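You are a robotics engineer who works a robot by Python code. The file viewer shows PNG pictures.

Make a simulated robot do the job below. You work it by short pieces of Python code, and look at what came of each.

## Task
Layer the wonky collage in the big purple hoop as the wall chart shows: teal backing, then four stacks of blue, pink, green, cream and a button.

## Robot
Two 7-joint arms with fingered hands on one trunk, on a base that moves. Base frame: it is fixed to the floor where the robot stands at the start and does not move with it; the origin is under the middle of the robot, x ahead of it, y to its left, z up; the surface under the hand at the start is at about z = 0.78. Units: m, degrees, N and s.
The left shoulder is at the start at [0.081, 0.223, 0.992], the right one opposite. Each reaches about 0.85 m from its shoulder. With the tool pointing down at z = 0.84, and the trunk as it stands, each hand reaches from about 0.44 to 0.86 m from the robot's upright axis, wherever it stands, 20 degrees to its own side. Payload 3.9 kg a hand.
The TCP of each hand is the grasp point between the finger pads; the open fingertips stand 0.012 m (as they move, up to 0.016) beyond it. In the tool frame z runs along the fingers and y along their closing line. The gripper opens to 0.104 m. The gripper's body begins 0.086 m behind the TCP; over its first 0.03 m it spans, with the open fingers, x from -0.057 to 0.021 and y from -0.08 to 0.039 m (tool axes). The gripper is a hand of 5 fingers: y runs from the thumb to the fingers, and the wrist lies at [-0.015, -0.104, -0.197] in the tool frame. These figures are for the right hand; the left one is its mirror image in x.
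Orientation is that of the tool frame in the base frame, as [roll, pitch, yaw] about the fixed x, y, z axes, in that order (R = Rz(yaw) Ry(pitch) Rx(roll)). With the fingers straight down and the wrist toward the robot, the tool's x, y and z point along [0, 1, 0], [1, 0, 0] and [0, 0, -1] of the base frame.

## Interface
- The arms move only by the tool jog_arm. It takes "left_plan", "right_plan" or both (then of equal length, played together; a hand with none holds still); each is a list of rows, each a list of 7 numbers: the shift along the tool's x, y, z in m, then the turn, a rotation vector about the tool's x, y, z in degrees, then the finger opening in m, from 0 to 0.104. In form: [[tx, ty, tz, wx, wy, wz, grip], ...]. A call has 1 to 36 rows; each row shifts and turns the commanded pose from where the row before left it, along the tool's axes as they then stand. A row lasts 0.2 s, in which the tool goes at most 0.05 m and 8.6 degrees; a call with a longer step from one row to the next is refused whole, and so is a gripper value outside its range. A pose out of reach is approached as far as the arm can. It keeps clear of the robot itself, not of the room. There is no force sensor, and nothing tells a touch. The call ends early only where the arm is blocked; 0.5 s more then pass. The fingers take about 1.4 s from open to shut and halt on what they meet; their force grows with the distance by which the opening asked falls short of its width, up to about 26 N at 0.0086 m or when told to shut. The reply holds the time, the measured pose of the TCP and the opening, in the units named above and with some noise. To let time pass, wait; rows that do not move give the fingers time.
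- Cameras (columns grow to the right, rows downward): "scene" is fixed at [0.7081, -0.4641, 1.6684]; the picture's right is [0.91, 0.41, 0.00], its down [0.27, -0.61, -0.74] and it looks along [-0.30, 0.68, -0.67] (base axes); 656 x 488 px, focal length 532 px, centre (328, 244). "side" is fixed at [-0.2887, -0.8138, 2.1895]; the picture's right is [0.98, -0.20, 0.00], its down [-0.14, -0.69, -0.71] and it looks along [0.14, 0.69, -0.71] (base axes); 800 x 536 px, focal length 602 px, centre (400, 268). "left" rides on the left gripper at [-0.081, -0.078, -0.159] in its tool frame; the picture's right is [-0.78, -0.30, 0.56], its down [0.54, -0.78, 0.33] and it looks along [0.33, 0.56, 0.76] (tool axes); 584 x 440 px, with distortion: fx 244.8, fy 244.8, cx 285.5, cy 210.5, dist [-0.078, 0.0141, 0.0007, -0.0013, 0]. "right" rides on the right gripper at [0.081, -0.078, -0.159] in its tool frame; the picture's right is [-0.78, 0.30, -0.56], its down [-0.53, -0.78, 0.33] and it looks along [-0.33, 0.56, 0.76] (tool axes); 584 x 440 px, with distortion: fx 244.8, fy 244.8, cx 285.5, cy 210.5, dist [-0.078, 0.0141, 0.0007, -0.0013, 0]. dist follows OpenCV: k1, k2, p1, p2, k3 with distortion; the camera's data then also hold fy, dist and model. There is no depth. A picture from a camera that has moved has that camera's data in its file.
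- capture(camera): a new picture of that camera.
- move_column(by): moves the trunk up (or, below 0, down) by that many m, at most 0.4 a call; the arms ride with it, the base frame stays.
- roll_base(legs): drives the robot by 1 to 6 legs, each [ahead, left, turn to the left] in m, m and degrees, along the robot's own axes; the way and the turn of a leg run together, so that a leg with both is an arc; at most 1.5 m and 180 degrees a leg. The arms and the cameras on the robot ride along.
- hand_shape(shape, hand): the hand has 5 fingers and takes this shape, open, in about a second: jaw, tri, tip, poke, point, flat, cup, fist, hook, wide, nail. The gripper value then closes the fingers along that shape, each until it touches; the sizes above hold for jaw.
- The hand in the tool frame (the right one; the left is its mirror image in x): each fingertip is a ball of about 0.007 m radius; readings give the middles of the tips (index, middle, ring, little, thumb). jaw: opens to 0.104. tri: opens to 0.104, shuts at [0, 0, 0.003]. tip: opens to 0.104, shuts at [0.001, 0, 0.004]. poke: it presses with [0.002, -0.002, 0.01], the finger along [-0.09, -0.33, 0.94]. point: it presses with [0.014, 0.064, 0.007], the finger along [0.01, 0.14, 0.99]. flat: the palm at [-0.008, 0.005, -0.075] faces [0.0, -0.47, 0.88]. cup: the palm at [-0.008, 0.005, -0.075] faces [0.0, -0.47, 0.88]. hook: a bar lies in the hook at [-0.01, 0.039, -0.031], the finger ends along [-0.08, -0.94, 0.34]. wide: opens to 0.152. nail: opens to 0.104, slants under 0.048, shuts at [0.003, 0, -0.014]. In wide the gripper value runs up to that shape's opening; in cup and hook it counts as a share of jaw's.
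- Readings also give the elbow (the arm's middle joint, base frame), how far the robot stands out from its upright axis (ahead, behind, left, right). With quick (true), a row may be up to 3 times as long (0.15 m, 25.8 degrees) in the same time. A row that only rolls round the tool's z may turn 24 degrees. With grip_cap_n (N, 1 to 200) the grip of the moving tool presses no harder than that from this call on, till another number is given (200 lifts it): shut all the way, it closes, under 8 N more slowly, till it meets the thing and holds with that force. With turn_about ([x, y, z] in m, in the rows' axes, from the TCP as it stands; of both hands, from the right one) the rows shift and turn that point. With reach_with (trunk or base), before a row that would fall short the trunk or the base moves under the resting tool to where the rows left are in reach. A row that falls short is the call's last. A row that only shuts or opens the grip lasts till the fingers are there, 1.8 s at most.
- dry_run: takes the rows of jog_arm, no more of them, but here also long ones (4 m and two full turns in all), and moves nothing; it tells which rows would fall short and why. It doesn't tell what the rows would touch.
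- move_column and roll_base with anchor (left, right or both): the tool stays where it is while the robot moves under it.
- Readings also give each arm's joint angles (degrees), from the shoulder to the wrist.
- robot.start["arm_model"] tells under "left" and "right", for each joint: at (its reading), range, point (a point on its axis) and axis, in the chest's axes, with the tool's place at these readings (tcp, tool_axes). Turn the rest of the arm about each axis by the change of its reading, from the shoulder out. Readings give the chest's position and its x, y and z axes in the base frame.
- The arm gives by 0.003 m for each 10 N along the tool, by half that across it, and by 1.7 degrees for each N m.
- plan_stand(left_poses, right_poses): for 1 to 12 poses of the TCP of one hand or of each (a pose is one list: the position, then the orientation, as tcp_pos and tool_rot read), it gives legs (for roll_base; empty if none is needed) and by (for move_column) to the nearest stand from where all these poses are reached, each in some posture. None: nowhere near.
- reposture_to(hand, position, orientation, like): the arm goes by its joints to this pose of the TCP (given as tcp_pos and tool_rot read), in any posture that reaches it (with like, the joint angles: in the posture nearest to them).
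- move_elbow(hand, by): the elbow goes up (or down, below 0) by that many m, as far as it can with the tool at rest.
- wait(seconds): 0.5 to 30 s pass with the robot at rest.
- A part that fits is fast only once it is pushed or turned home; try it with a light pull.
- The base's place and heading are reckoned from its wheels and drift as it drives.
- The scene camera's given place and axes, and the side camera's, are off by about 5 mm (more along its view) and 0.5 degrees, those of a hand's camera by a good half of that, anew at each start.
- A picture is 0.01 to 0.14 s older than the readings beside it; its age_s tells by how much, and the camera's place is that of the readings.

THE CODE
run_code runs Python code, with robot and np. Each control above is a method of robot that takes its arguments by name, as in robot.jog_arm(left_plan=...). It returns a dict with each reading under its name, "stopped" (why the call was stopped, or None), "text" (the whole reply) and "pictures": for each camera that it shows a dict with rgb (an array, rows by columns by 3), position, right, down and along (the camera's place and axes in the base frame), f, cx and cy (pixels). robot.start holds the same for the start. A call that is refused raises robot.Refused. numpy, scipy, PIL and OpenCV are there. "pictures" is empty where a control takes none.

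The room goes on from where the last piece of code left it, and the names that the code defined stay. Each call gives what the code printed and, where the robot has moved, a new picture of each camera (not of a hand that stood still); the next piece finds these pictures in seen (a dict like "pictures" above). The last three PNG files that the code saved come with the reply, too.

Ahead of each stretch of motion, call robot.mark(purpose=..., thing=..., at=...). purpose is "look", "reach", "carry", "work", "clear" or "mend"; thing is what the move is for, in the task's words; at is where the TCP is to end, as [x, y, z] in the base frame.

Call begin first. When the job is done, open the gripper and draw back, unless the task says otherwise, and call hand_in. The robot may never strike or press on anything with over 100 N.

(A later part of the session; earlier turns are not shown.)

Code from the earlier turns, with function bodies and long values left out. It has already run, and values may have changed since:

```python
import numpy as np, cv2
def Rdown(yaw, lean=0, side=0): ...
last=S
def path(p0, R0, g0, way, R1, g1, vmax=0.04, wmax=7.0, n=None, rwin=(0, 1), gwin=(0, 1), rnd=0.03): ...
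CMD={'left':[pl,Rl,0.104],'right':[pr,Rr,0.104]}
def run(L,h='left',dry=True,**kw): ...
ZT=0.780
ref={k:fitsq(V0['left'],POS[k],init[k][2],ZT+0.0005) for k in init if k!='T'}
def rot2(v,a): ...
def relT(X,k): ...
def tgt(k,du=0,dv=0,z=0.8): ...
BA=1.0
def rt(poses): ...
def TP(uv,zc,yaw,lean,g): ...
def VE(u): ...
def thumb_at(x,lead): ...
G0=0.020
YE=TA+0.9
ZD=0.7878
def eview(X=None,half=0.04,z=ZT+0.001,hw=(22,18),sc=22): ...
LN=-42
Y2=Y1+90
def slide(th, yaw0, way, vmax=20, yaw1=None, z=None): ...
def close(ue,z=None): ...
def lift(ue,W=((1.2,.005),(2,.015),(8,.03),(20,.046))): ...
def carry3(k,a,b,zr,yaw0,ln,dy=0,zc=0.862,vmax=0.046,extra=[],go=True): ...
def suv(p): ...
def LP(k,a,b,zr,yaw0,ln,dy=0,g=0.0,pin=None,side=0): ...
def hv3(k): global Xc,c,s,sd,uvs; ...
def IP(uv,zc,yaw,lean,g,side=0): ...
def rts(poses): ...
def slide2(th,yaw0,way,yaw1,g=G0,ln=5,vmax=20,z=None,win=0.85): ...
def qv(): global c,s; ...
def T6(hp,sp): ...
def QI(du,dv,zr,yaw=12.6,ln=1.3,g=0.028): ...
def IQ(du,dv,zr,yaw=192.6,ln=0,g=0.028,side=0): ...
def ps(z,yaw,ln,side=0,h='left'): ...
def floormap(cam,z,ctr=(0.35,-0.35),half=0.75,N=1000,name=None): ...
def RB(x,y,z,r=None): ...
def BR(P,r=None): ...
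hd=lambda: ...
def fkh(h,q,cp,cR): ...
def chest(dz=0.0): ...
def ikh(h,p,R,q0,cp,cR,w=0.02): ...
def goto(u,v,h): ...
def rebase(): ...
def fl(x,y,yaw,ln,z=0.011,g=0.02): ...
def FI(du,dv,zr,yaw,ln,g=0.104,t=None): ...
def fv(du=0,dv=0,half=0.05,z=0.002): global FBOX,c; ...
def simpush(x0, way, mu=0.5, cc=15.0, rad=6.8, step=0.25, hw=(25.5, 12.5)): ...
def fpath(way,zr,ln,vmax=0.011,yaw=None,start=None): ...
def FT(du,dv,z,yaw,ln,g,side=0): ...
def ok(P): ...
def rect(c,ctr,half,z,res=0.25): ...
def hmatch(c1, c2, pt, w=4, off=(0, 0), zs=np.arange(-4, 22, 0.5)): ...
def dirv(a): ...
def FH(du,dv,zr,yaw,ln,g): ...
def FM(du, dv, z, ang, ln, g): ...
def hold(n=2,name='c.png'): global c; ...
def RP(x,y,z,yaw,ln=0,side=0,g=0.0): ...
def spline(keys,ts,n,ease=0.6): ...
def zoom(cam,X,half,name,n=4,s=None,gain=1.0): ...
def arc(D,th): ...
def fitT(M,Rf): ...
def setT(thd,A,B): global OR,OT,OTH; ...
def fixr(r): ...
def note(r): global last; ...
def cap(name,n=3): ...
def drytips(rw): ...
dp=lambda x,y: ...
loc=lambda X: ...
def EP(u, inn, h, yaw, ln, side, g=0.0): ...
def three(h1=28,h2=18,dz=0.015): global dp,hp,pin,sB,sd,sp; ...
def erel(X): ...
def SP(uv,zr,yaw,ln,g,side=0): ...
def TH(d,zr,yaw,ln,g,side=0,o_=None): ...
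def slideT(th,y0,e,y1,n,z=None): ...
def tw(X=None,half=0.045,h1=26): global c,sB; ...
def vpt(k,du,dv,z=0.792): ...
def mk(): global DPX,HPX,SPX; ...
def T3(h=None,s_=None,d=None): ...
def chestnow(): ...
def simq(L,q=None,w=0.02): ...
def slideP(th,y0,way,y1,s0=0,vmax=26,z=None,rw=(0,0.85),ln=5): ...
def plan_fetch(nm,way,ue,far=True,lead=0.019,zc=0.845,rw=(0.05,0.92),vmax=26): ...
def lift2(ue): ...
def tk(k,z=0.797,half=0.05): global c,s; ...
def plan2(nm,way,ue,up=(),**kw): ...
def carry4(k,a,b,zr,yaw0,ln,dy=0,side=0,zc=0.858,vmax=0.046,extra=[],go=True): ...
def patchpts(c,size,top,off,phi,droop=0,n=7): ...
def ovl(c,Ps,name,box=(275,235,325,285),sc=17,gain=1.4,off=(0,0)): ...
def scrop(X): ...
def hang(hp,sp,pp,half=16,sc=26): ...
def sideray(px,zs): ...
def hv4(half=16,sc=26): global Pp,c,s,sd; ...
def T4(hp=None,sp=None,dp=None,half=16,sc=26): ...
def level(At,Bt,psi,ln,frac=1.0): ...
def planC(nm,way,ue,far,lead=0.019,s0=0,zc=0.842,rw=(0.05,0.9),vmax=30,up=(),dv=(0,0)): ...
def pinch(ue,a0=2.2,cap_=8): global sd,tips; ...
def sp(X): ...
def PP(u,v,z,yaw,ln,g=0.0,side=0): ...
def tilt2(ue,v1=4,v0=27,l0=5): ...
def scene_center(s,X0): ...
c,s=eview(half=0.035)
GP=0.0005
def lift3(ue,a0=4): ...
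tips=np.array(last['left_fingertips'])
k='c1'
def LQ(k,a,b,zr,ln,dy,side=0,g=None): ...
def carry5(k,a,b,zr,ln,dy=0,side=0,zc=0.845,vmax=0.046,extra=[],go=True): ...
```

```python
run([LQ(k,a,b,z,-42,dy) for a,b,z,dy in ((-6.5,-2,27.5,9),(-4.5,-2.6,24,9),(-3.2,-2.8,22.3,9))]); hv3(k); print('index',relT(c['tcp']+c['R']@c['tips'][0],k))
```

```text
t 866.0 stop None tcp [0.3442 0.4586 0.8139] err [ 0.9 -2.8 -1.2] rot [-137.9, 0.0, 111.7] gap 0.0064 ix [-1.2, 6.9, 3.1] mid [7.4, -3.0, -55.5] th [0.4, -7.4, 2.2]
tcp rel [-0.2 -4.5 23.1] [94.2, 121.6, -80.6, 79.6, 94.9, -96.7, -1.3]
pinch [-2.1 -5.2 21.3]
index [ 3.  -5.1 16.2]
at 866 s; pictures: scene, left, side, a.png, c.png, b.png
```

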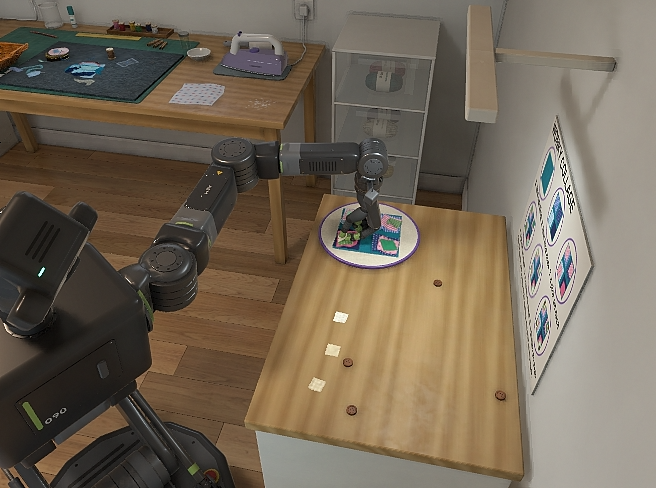

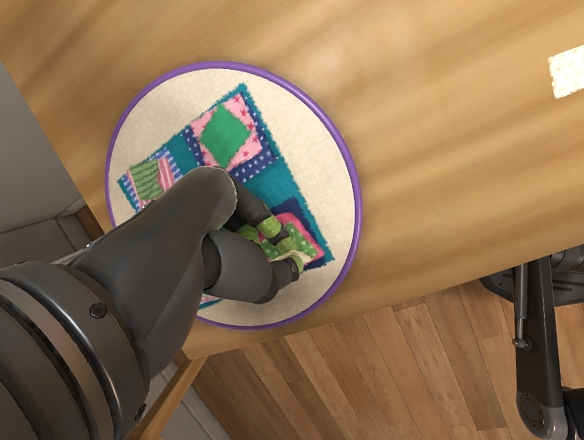

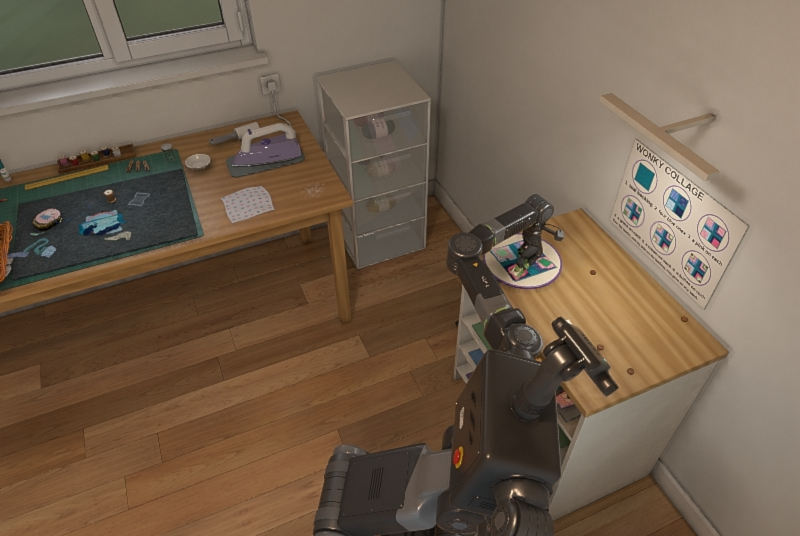

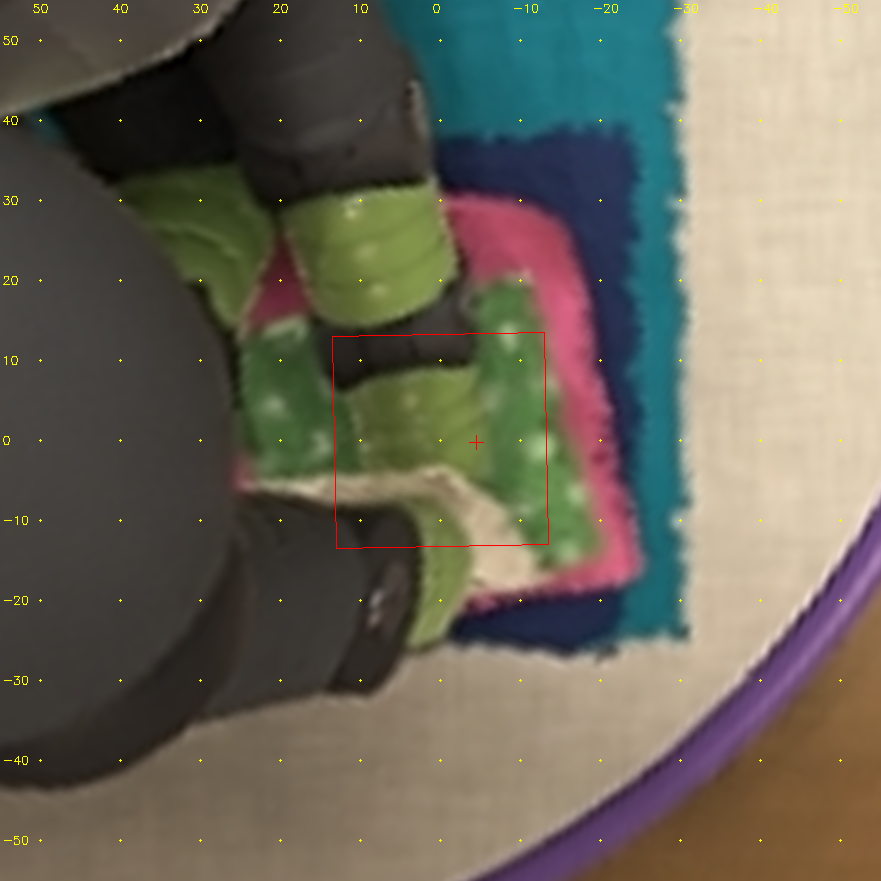

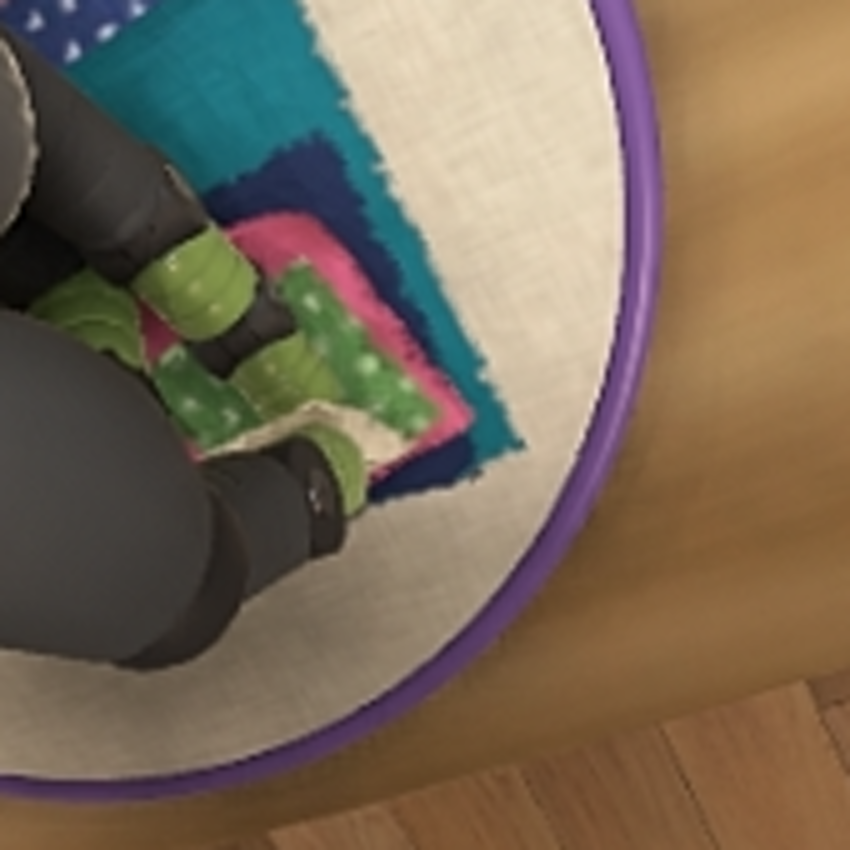

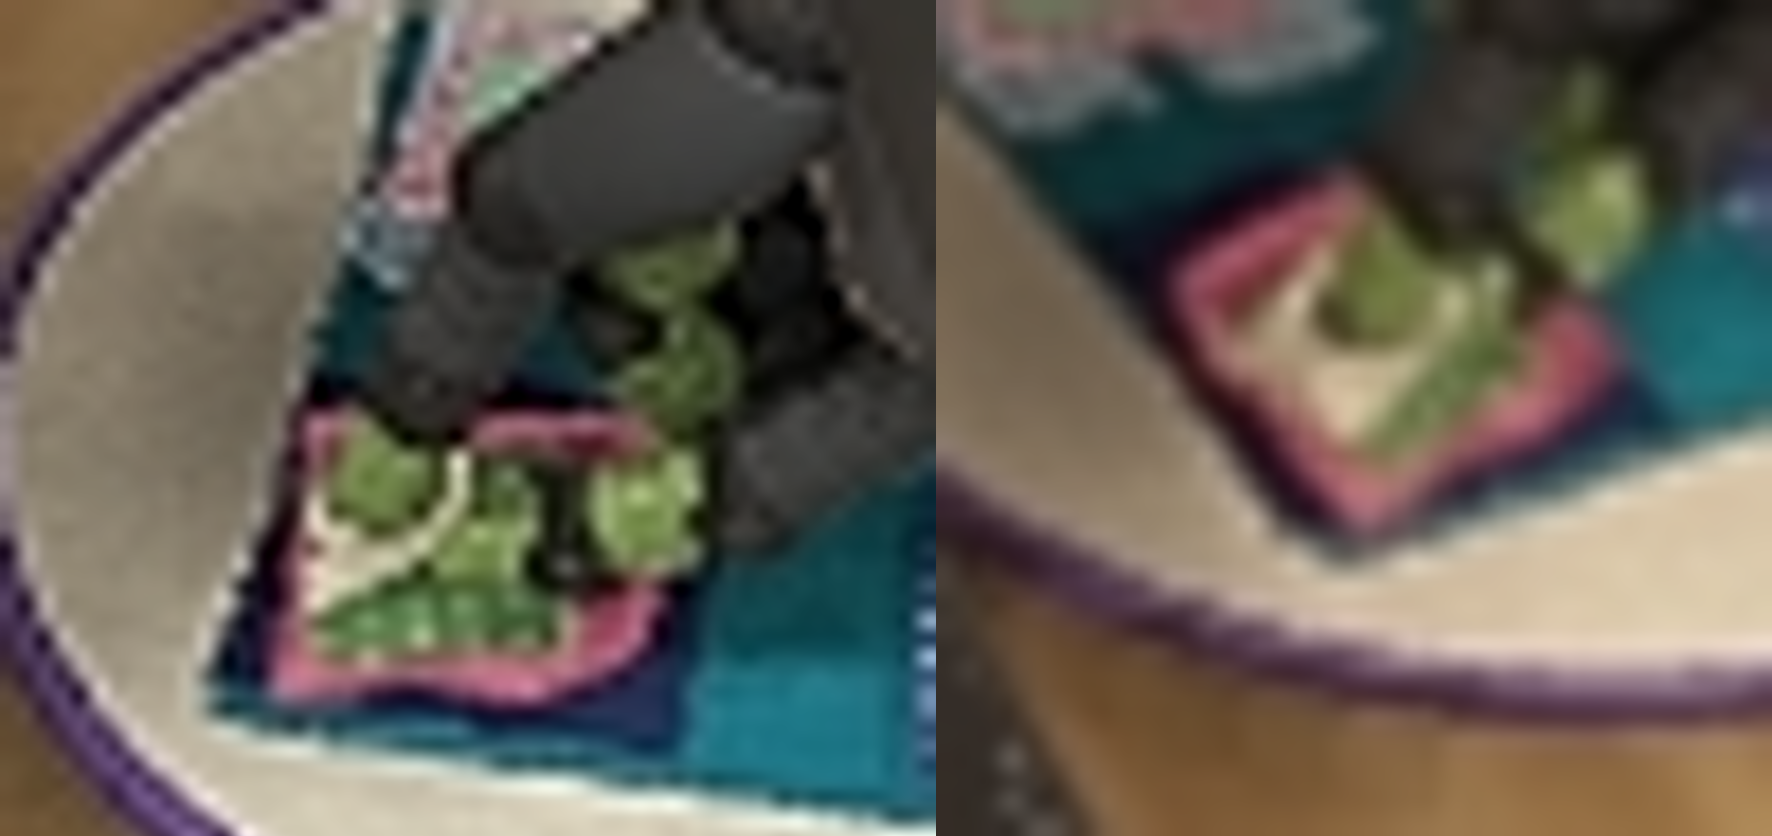

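```python
def IQ(k,u,v,z,ln,dy,g,side=0):
    R=Rdown(Y2+dy,ln,side); t=np.array([-0.0006,(g+0.0145)/2-0.0003,0.0037])
    return np.array(tgt(k,u/1000,v/1000,0.791+z/1000))-R@t,R,g
def release(k,dy,side=0,ln0=-42,dz=0,psi=None):
    p,R,g=CMD['left']; i0=relT(p+R@np.array(last['left_fingertips'][0]),k); i0[:2]=rot2(i0[:2],-BA); psi=dy if psi is None else psi; d=dirv(psi)
    W=((3.3,0,6,0.008),(7.8,0,14,0.015),(13,0.3,22,0.021),(18.5,1.5,29,0.021),(23,8,34,0.0205),(25,20,39,0.02))
    return [IQ(k,i0[0]+s_*d[0],i0[1]+s_*d[1],i0[2]+z+dz,ln0+dl,dy,g,side) for s_,z,dl,g in W]
L=release(k,9,dz=-0.5,psi=12); print(rt(L))
robot.mark(purpose='clear',thing='cream patch on stack 1',at=[float(v) for v in L[-1][0]])
run(L); tk(k,z=0.797,half=0.04)
```

```text
OK
t 867.7 stop None tcp [0.3545 0.4627 0.8293] err [ 1.  -3.6 -3. ] rot [-177.1, 0.1, 111.4] gap 0.0181 ix [0.1, 17.1, 4.8] mid [7.6, -3.7, -48.3] th [-0.4, -17.6, 3.3]
tcp rel [ 9.8 -2.8 38.9]
tip 4 [-7.6 -6.2 29.5]
tip 0 [26.4  0.1 26.2]
at 868 s; pictures: scene, left, side, a.png, b.png
```

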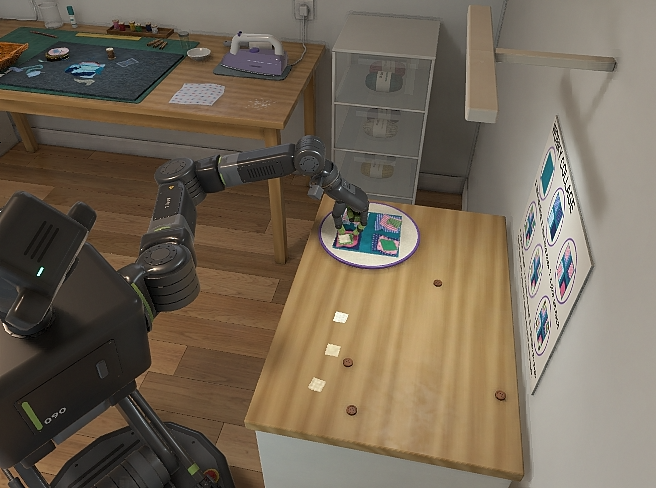

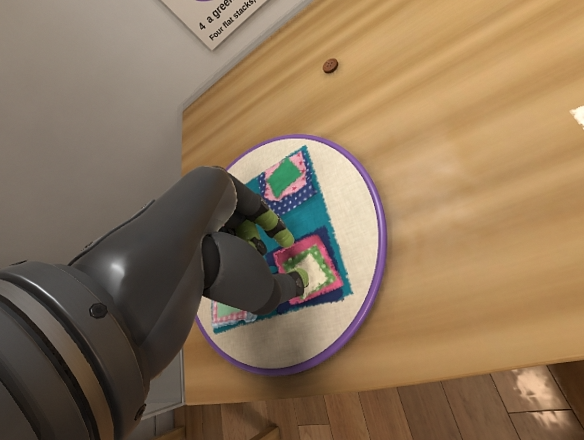

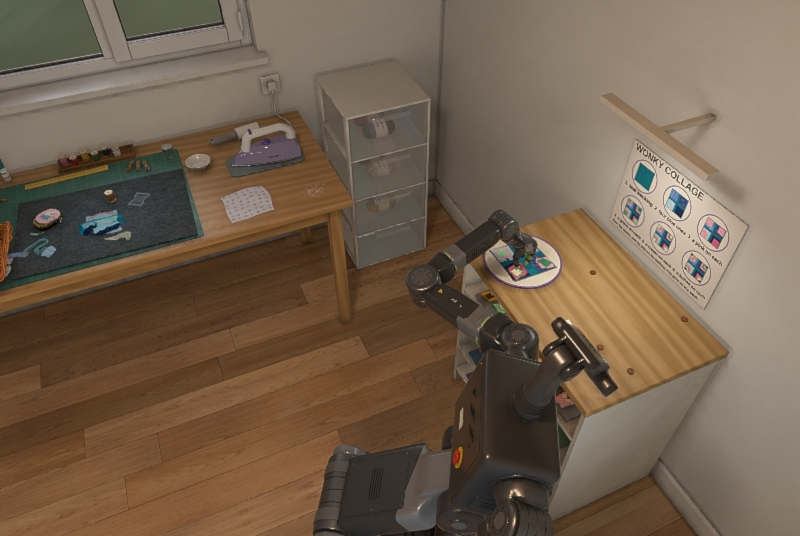

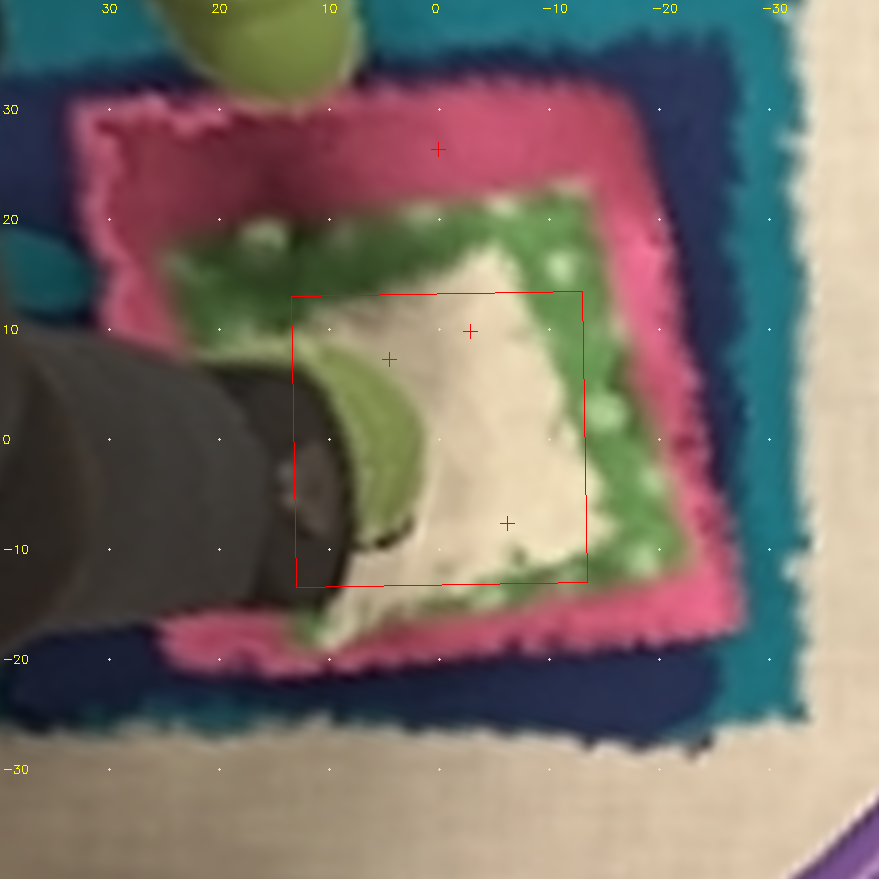

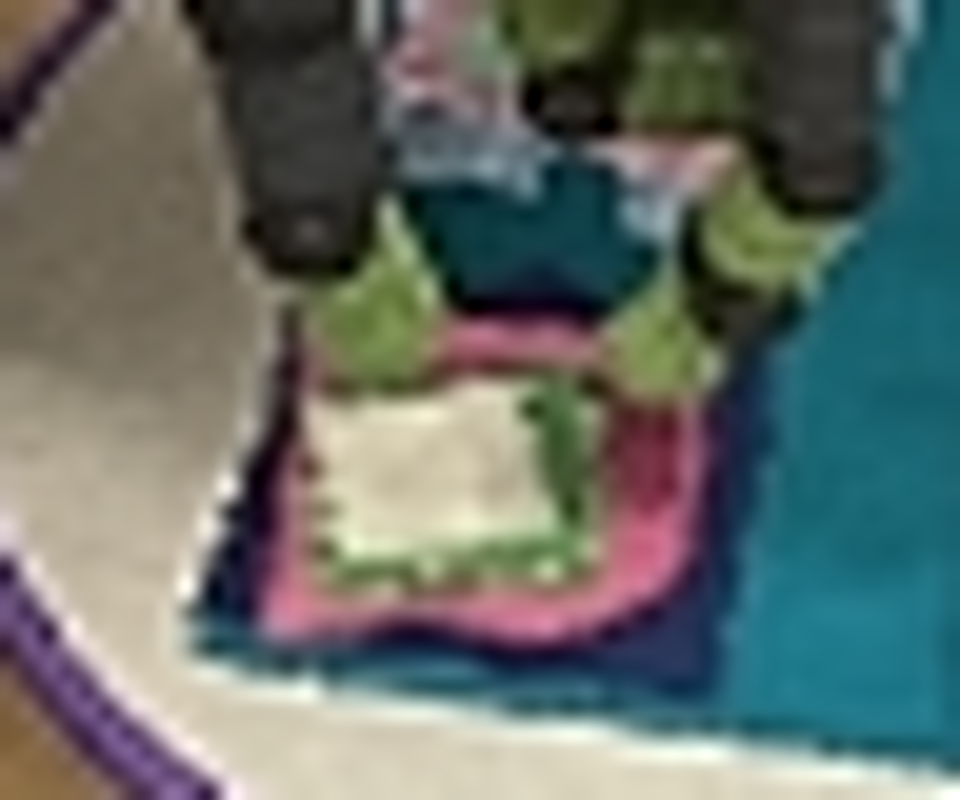

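```python
def fetchC(nm,far,way,ue,lead=0.0222,dv=(0.5,1.2),rw=(0.2,0.92),zc=0.835,v1=3.5):
    x=np.array(ref[nm],float); x[2]+=90 if far else 0; th=thumb_at(x,lead)+dv; p0,R0,g0=CMD['left']
    e=TH((0,0),7,x[2],5,G0,o_=th); d=e[0][:2]-p0[:2]; d/=np.linalg.norm(d)
    A=path(p0,R0,g0,[np.r_[p0[:2]+0.05*d,max(zc,p0[2])],np.r_[e[0][:2]-0.025*d,0.822],e[0]],e[1],G0,vmax=0.047,rwin=(0,0.9),wmax=7.8)
    B=[TH((0,0),z,x[2],5,G0,o_=th) for z in (2.5,0.8)]
    C=slideP(th,x[2],list(way)+[(ue,VE(ue)+27)],YE,0,rw=rw,vmax=30)
    return A,B,C,tilt2(ue,v1)
A,B,C,D=fetchC('c2',True,[(88,-365),(104,-460)],105)
print(len(A),len(C),rt(A+B+C)); Q=simq(A+B+C); print([(q[0][3],q[2]) for q in Q][::3])
X=np.r_[ref['c2'][:2],ZT]; robot.mark(purpose='reach',thing='cream patch',at=[float(v) for v in B[-1][0]])
run(A+B); tw(X,half=0.035,h1=18)
```

```text
8 21 OK
[(np.float64(106.0), (105, -16)), (np.float64(124.0), (100, -36)), (np.float64(139.0), (89, -59)), (np.float64(140.0), (85, -64)), (np.float64(139.0), (80, -70)), (np.float64(135.0), (77, -73)), (np.float64(123.0), (96, -45)), (np.float64(115.0), (106, -15)), (np.float64(108.0), (106, 13)), (np.float64(101.0), (101, 35)), (np.float64(101.0), (102, 30))]
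t 870.0 stop None tcp [0.4363 0.2387 0.7941] err [ 0.5 -2.8  1.8] rot [174.9, -0.2, 97.0] gap 0.0187 ix [0.1, 17.1, 4.8] mid [7.6, -3.7, -48.3] th [0.0, -17.2, 2.9]
ctr [ -18.  -287.3] index [26.3 -3.3] 3.2 thumb [-7.9 -0.6] 2.0 cam [-88.6 -75.2] 165
at 870 s; pictures: scene, left, side, a.png, b.png
```

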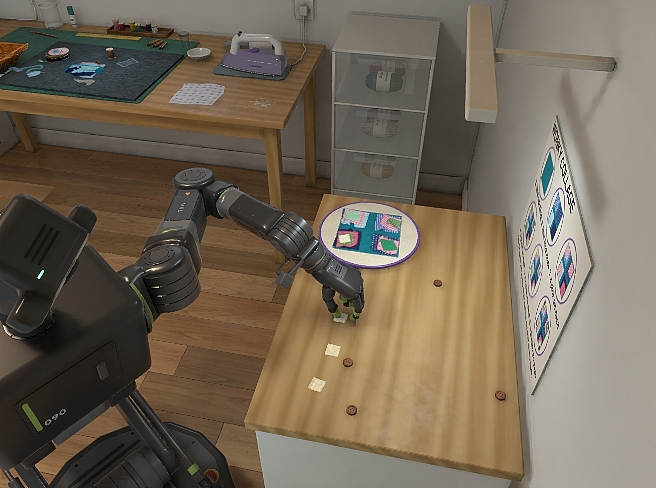

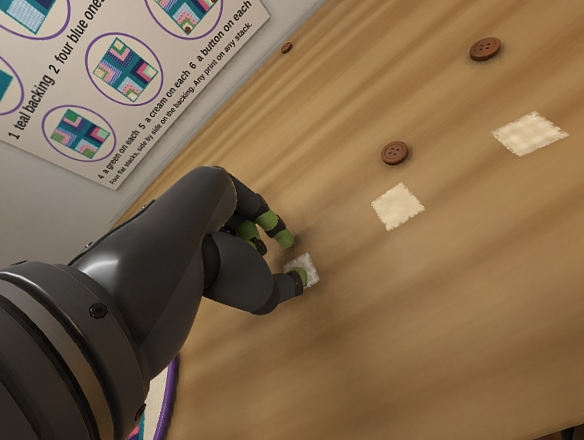

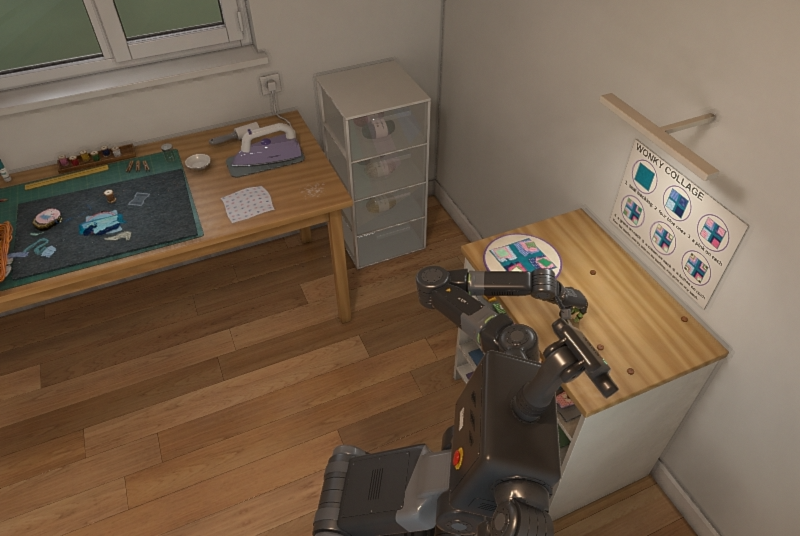

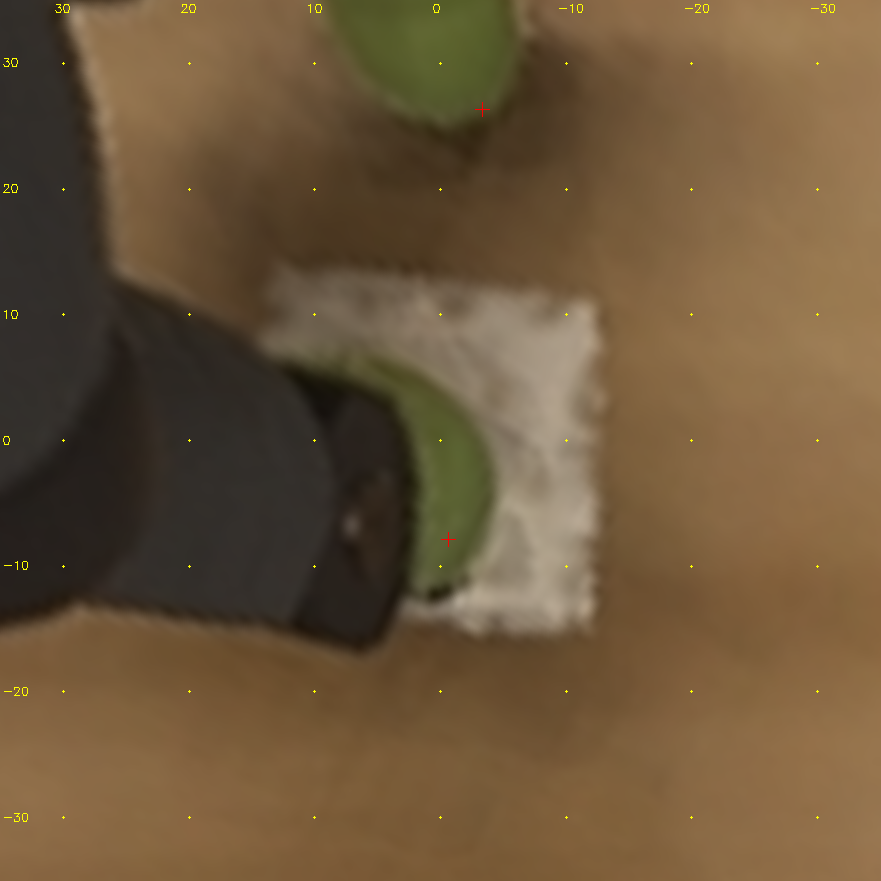

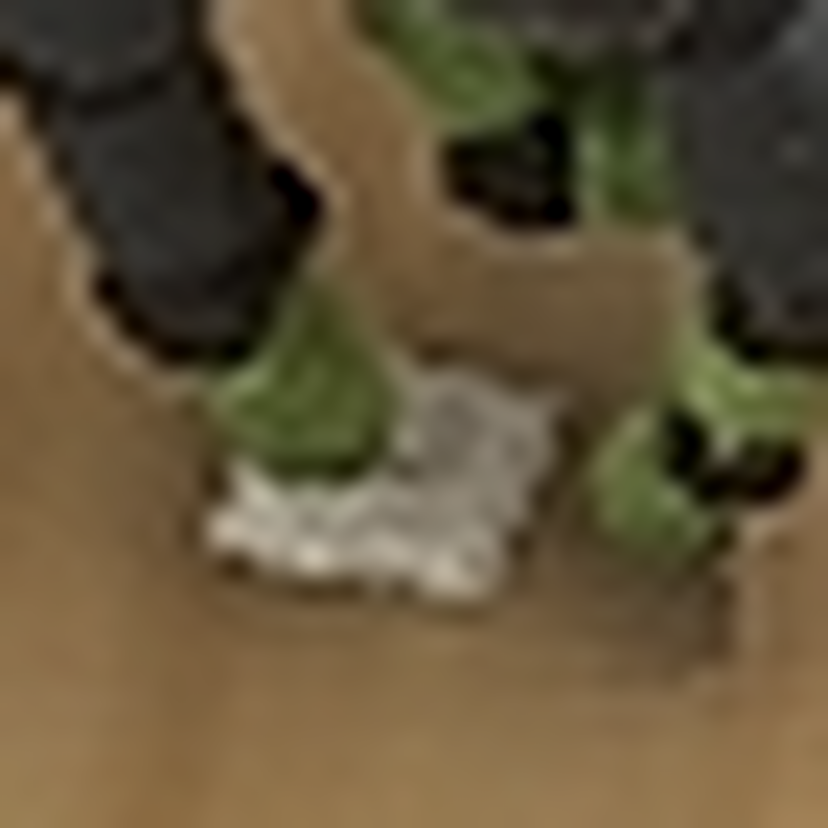

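```python
robot.mark(purpose='reach',thing='cream patch, slid to the table edge to pinch it',at=[float(v) for v in D[-1][0]])
run(C+D); c,s=eview(half=0.035)
```

```text
t 875.9 stop None tcp [ 0.6087 -0.0218  0.7776] err [ 2.5 -4.3 -0.6] rot [-138.1, 0.0, 12.6] gap 0.0193 ix [0.1, 17.1, 4.8] mid [7.6, -3.7, -48.3] th [0.1, -18.4, 3.0]
thumb [ 105.9 -564. ] in from edge -0.8 z 8.5 | index [ 106.3 -589.2] -16.6
at 876 s; pictures: scene, left, side, a.png, b.png
```

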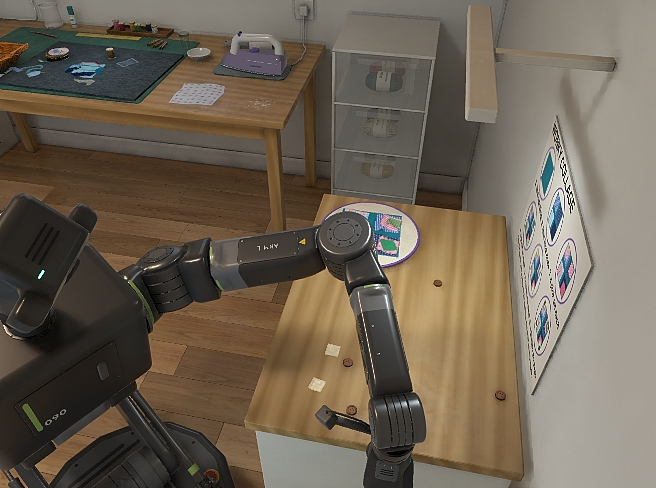

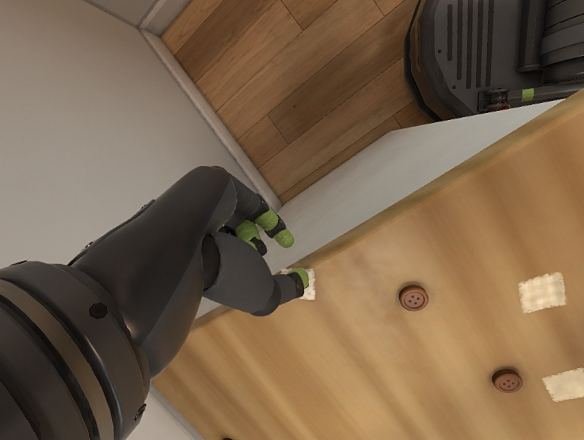

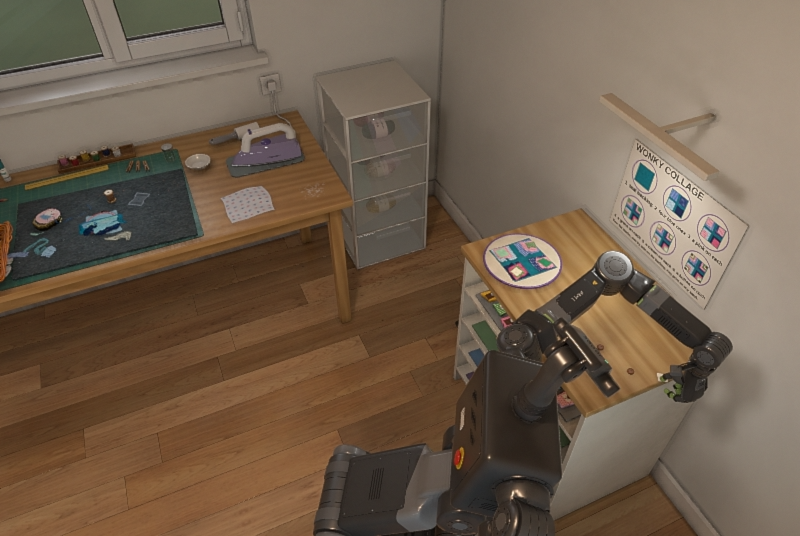

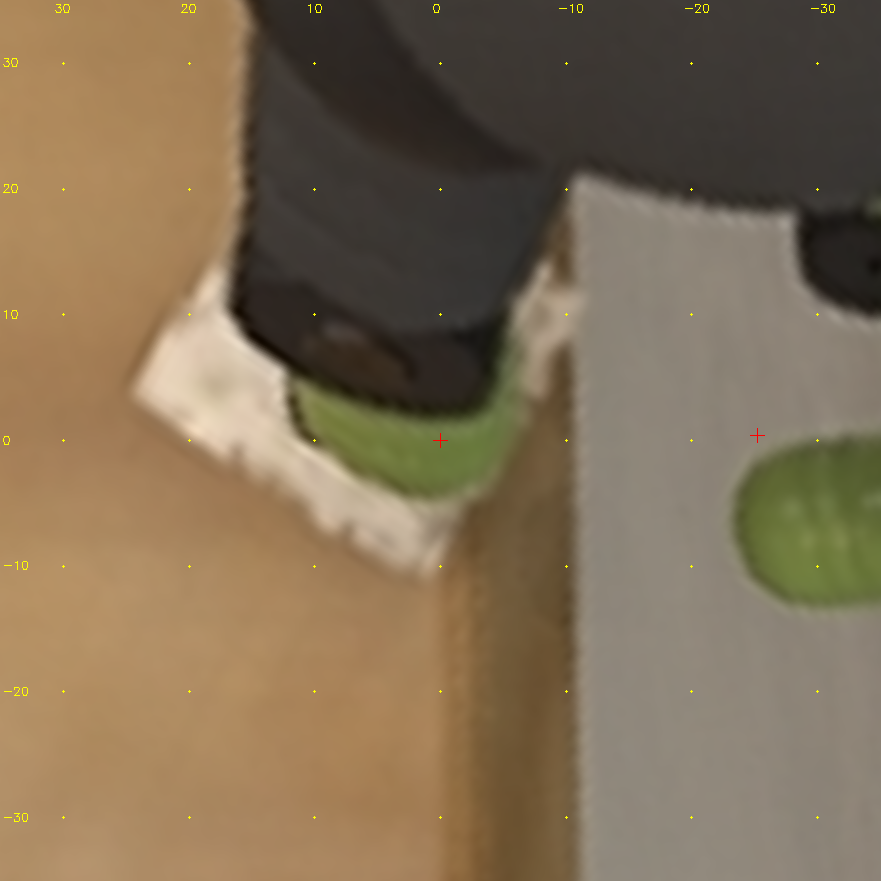

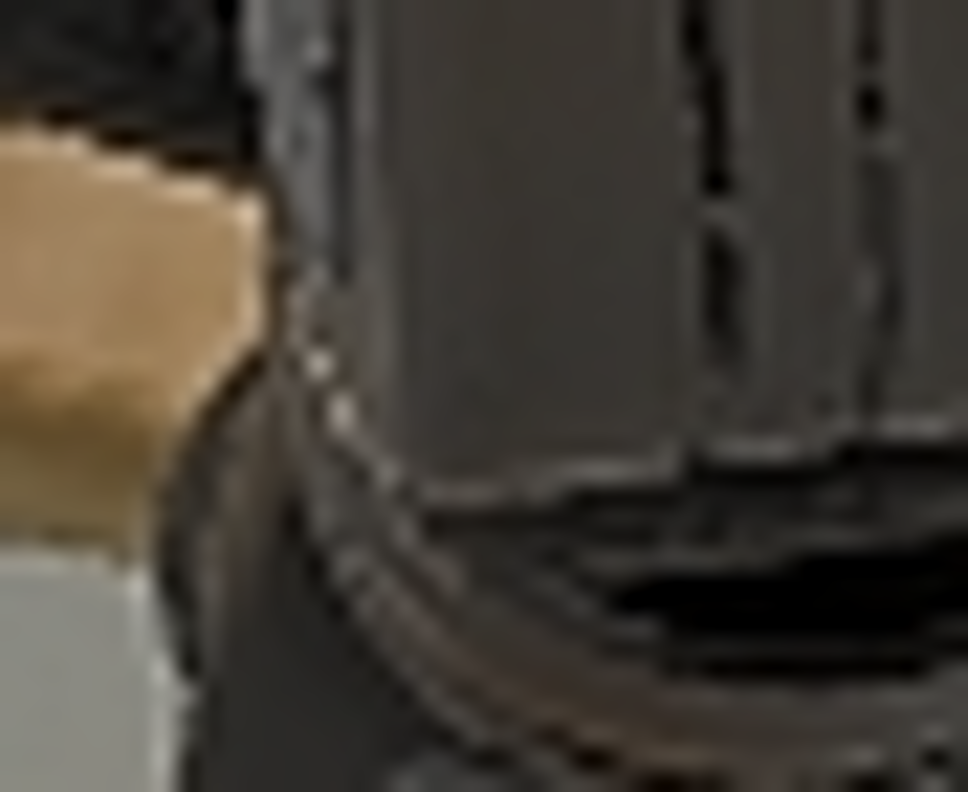

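```python
u0_,v0_=105,VE(105)+3.5
yw=YE-29
L=[TP((u0_+du,v0_+dv),ZD+dz/1000,y_,LN,G0) for du,dv,dz,y_ in ((0.3,0.3,3.5,YE-3),(3,2.5,5,YE-11),(6,5,5,YE-19),(7.3,6,3.5,YE-26),(7.3,6,0,yw))]
L2=[TP((u0_+5,v0_+1),ZD,yw,LN,G0),TP((u0_+5,v0_+0.5),ZD,yw,LN,GP)]
print(rt(L+L2)); print(simq(L+L2)[-3:])
```

```text
OK
[(array([ 124.,   49., -117.,   98.,   98.,  -81.,  -43.]), np.float64(0.0), (89, 58), np.float64(1.059)), (array([ 124.,   49., -117.,   98.,   98.,  -81.,  -42.]), np.float64(0.0), (90, 58), np.float64(1.059)), (array([ 125.,   50., -117.,   98.,   98.,  -81.,  -43.]), np.float64(0.0), (88, 60), np.float64(1.061))]
at 876 s; pictures: scene, side
```

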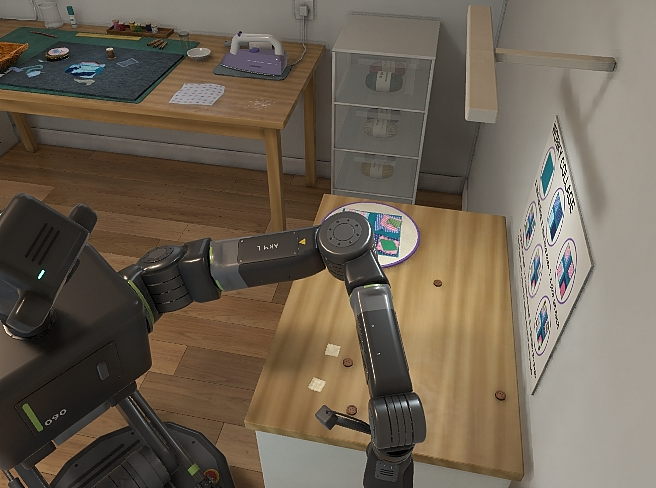

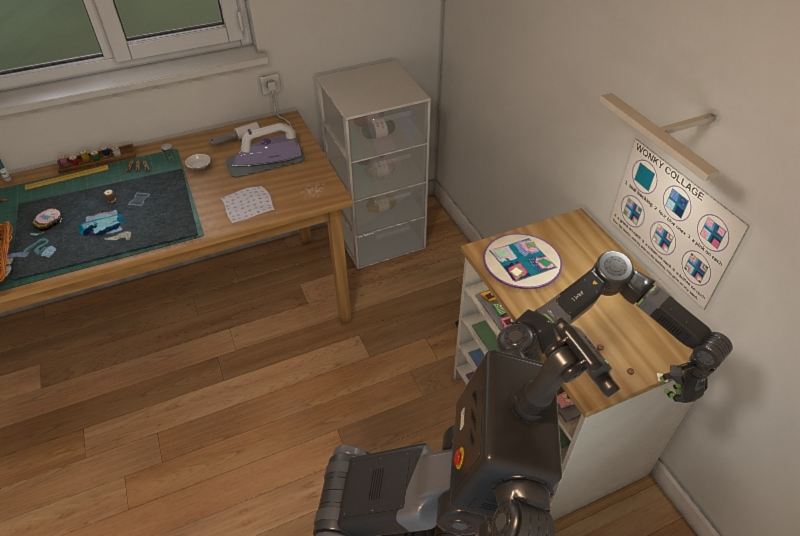

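```python
robot.mark(purpose='mend',thing='cream patch that swung under the thumb',at=[float(v) for v in L[-1][0]])
L=[TP((u0_+du,v0_+dv),ZD+dz/1000,y_,LN,G0) for du,dv,dz,y_ in ((0.3,0,3.8,YE-3),(3,1.5,5.5,YE-11),(6,3.5,5.5,YE-19),(7.5,4.5,3.5,YE-26),(7.5,4.5,0,yw))]
run(L); c,s=eview(half=0.035)
```

```text
t 877.8 stop None tcp [ 0.6061 -0.0149  0.7788] err [ 1.1 -3.6  0.6] rot [-137.8, 0.1, -16.5] gap 0.0187 ix [0.1, 17.1, 4.8] mid [7.6, -3.7, -48.3] th [-0.5, -19.1, 3.2]
thumb [ 113.4 -557.3] in from edge 5.8 z 9.0 | index [ 101.7 -580.2] -16.5
at 878 s; pictures: scene, left, side, a.png, b.png
```

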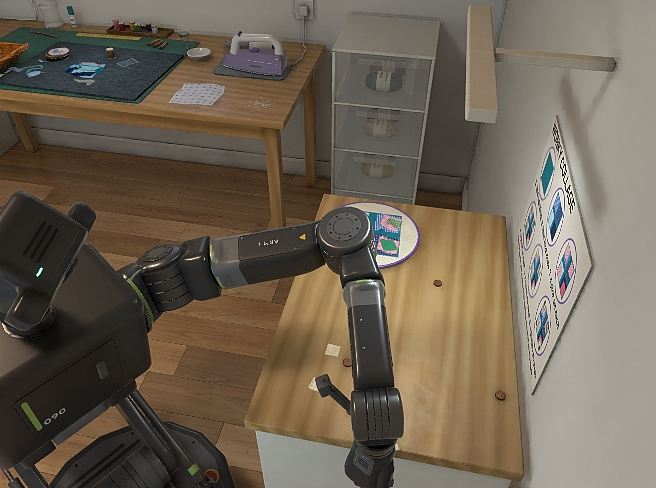

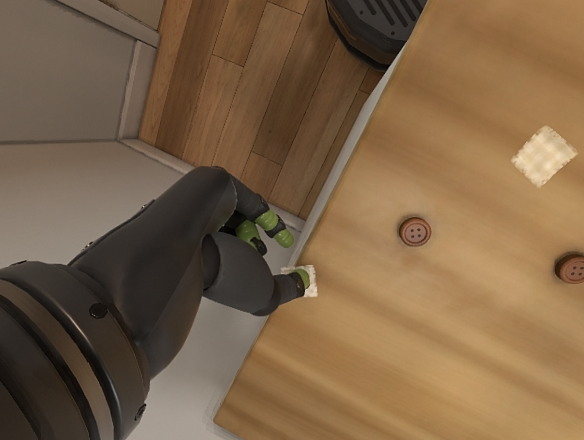

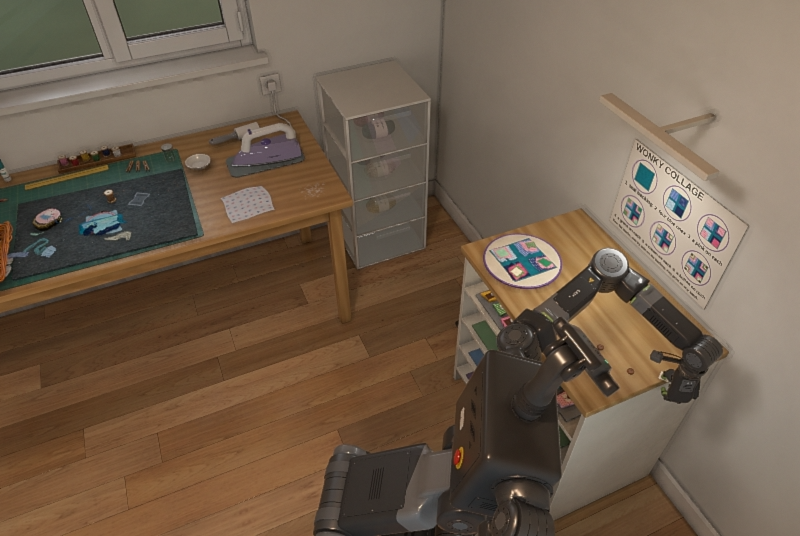

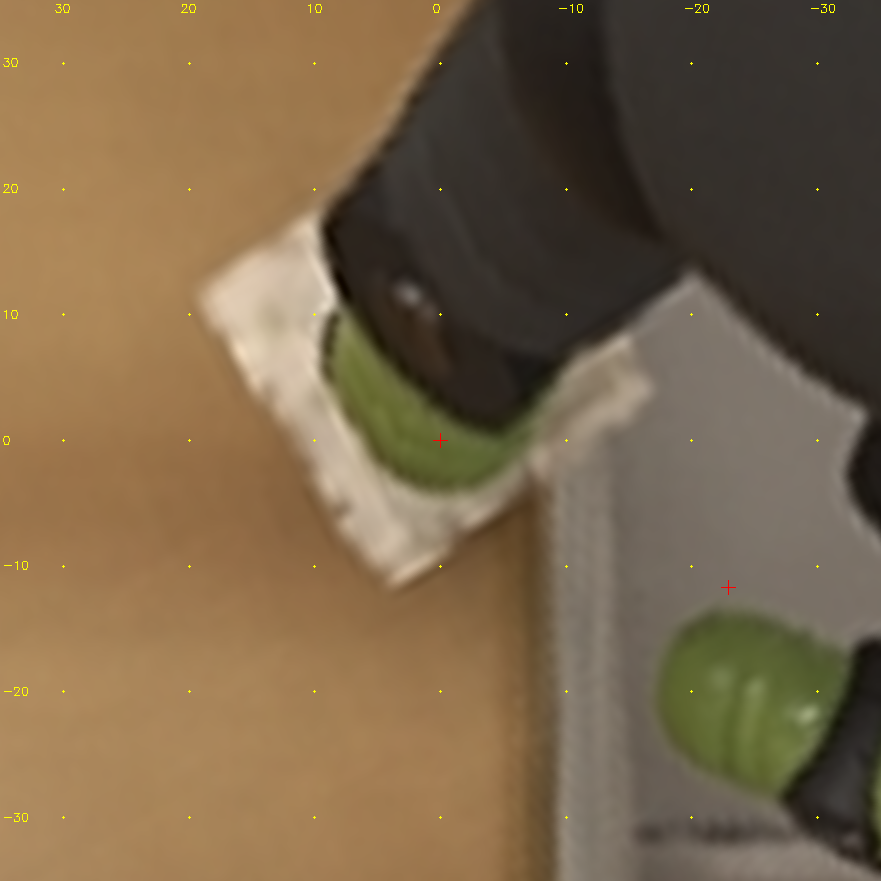

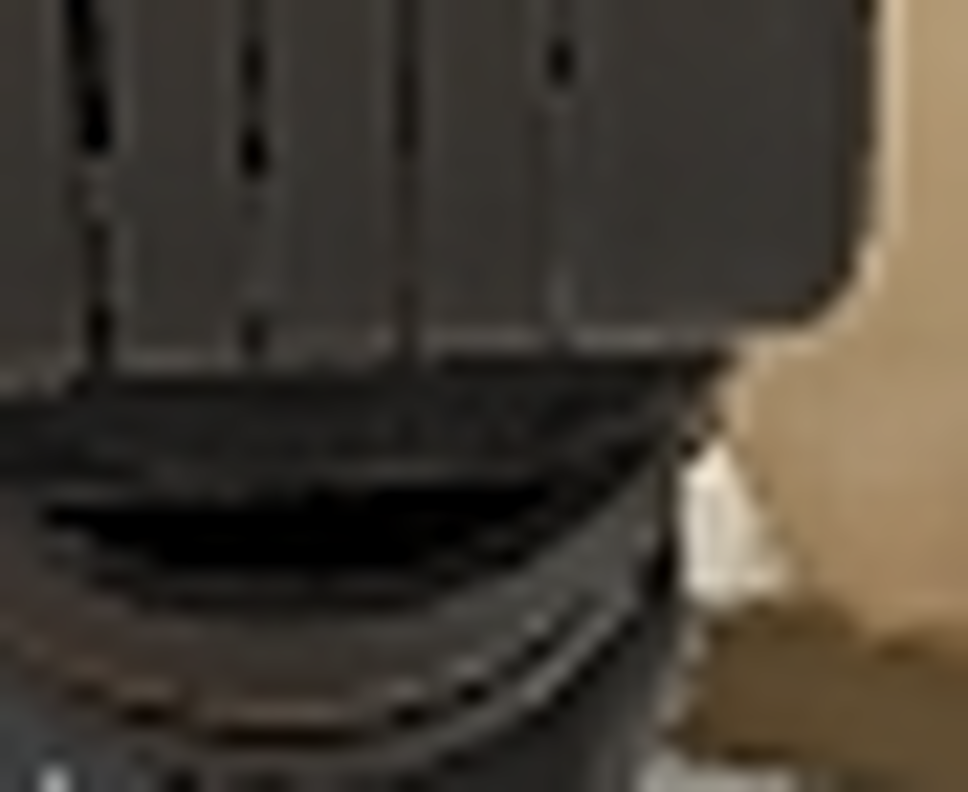

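```python
L=[TP((u0_+7.5,v0_+4.5+dv),ZD+dz/1000,yw,LN,G0) for dv,dz in ((0,4),(0,8))]
run(L); c,s=eview(half=0.035); sd=zoom('side',c['tcp'],14,'c.png',n=10,s=30,gain=1.4)
```

```text
t 879.2 stop None tcp [ 0.6041 -0.0135  0.783 ] err [-0.9 -2.2 -3.2] rot [-137.9, 0.1, -16.4] gap 0.0183 ix [0.1, 17.1, 4.8] mid [7.6, -3.7, -48.3] th [0.0, -16.6, 3.1]
thumb [ 112.6 -557.1] in from edge 6.0 z 12.8 | index [ 101.3 -578.2] -11.0
at 879 s; pictures: scene, left, side, a.png, b.png, c.png
```

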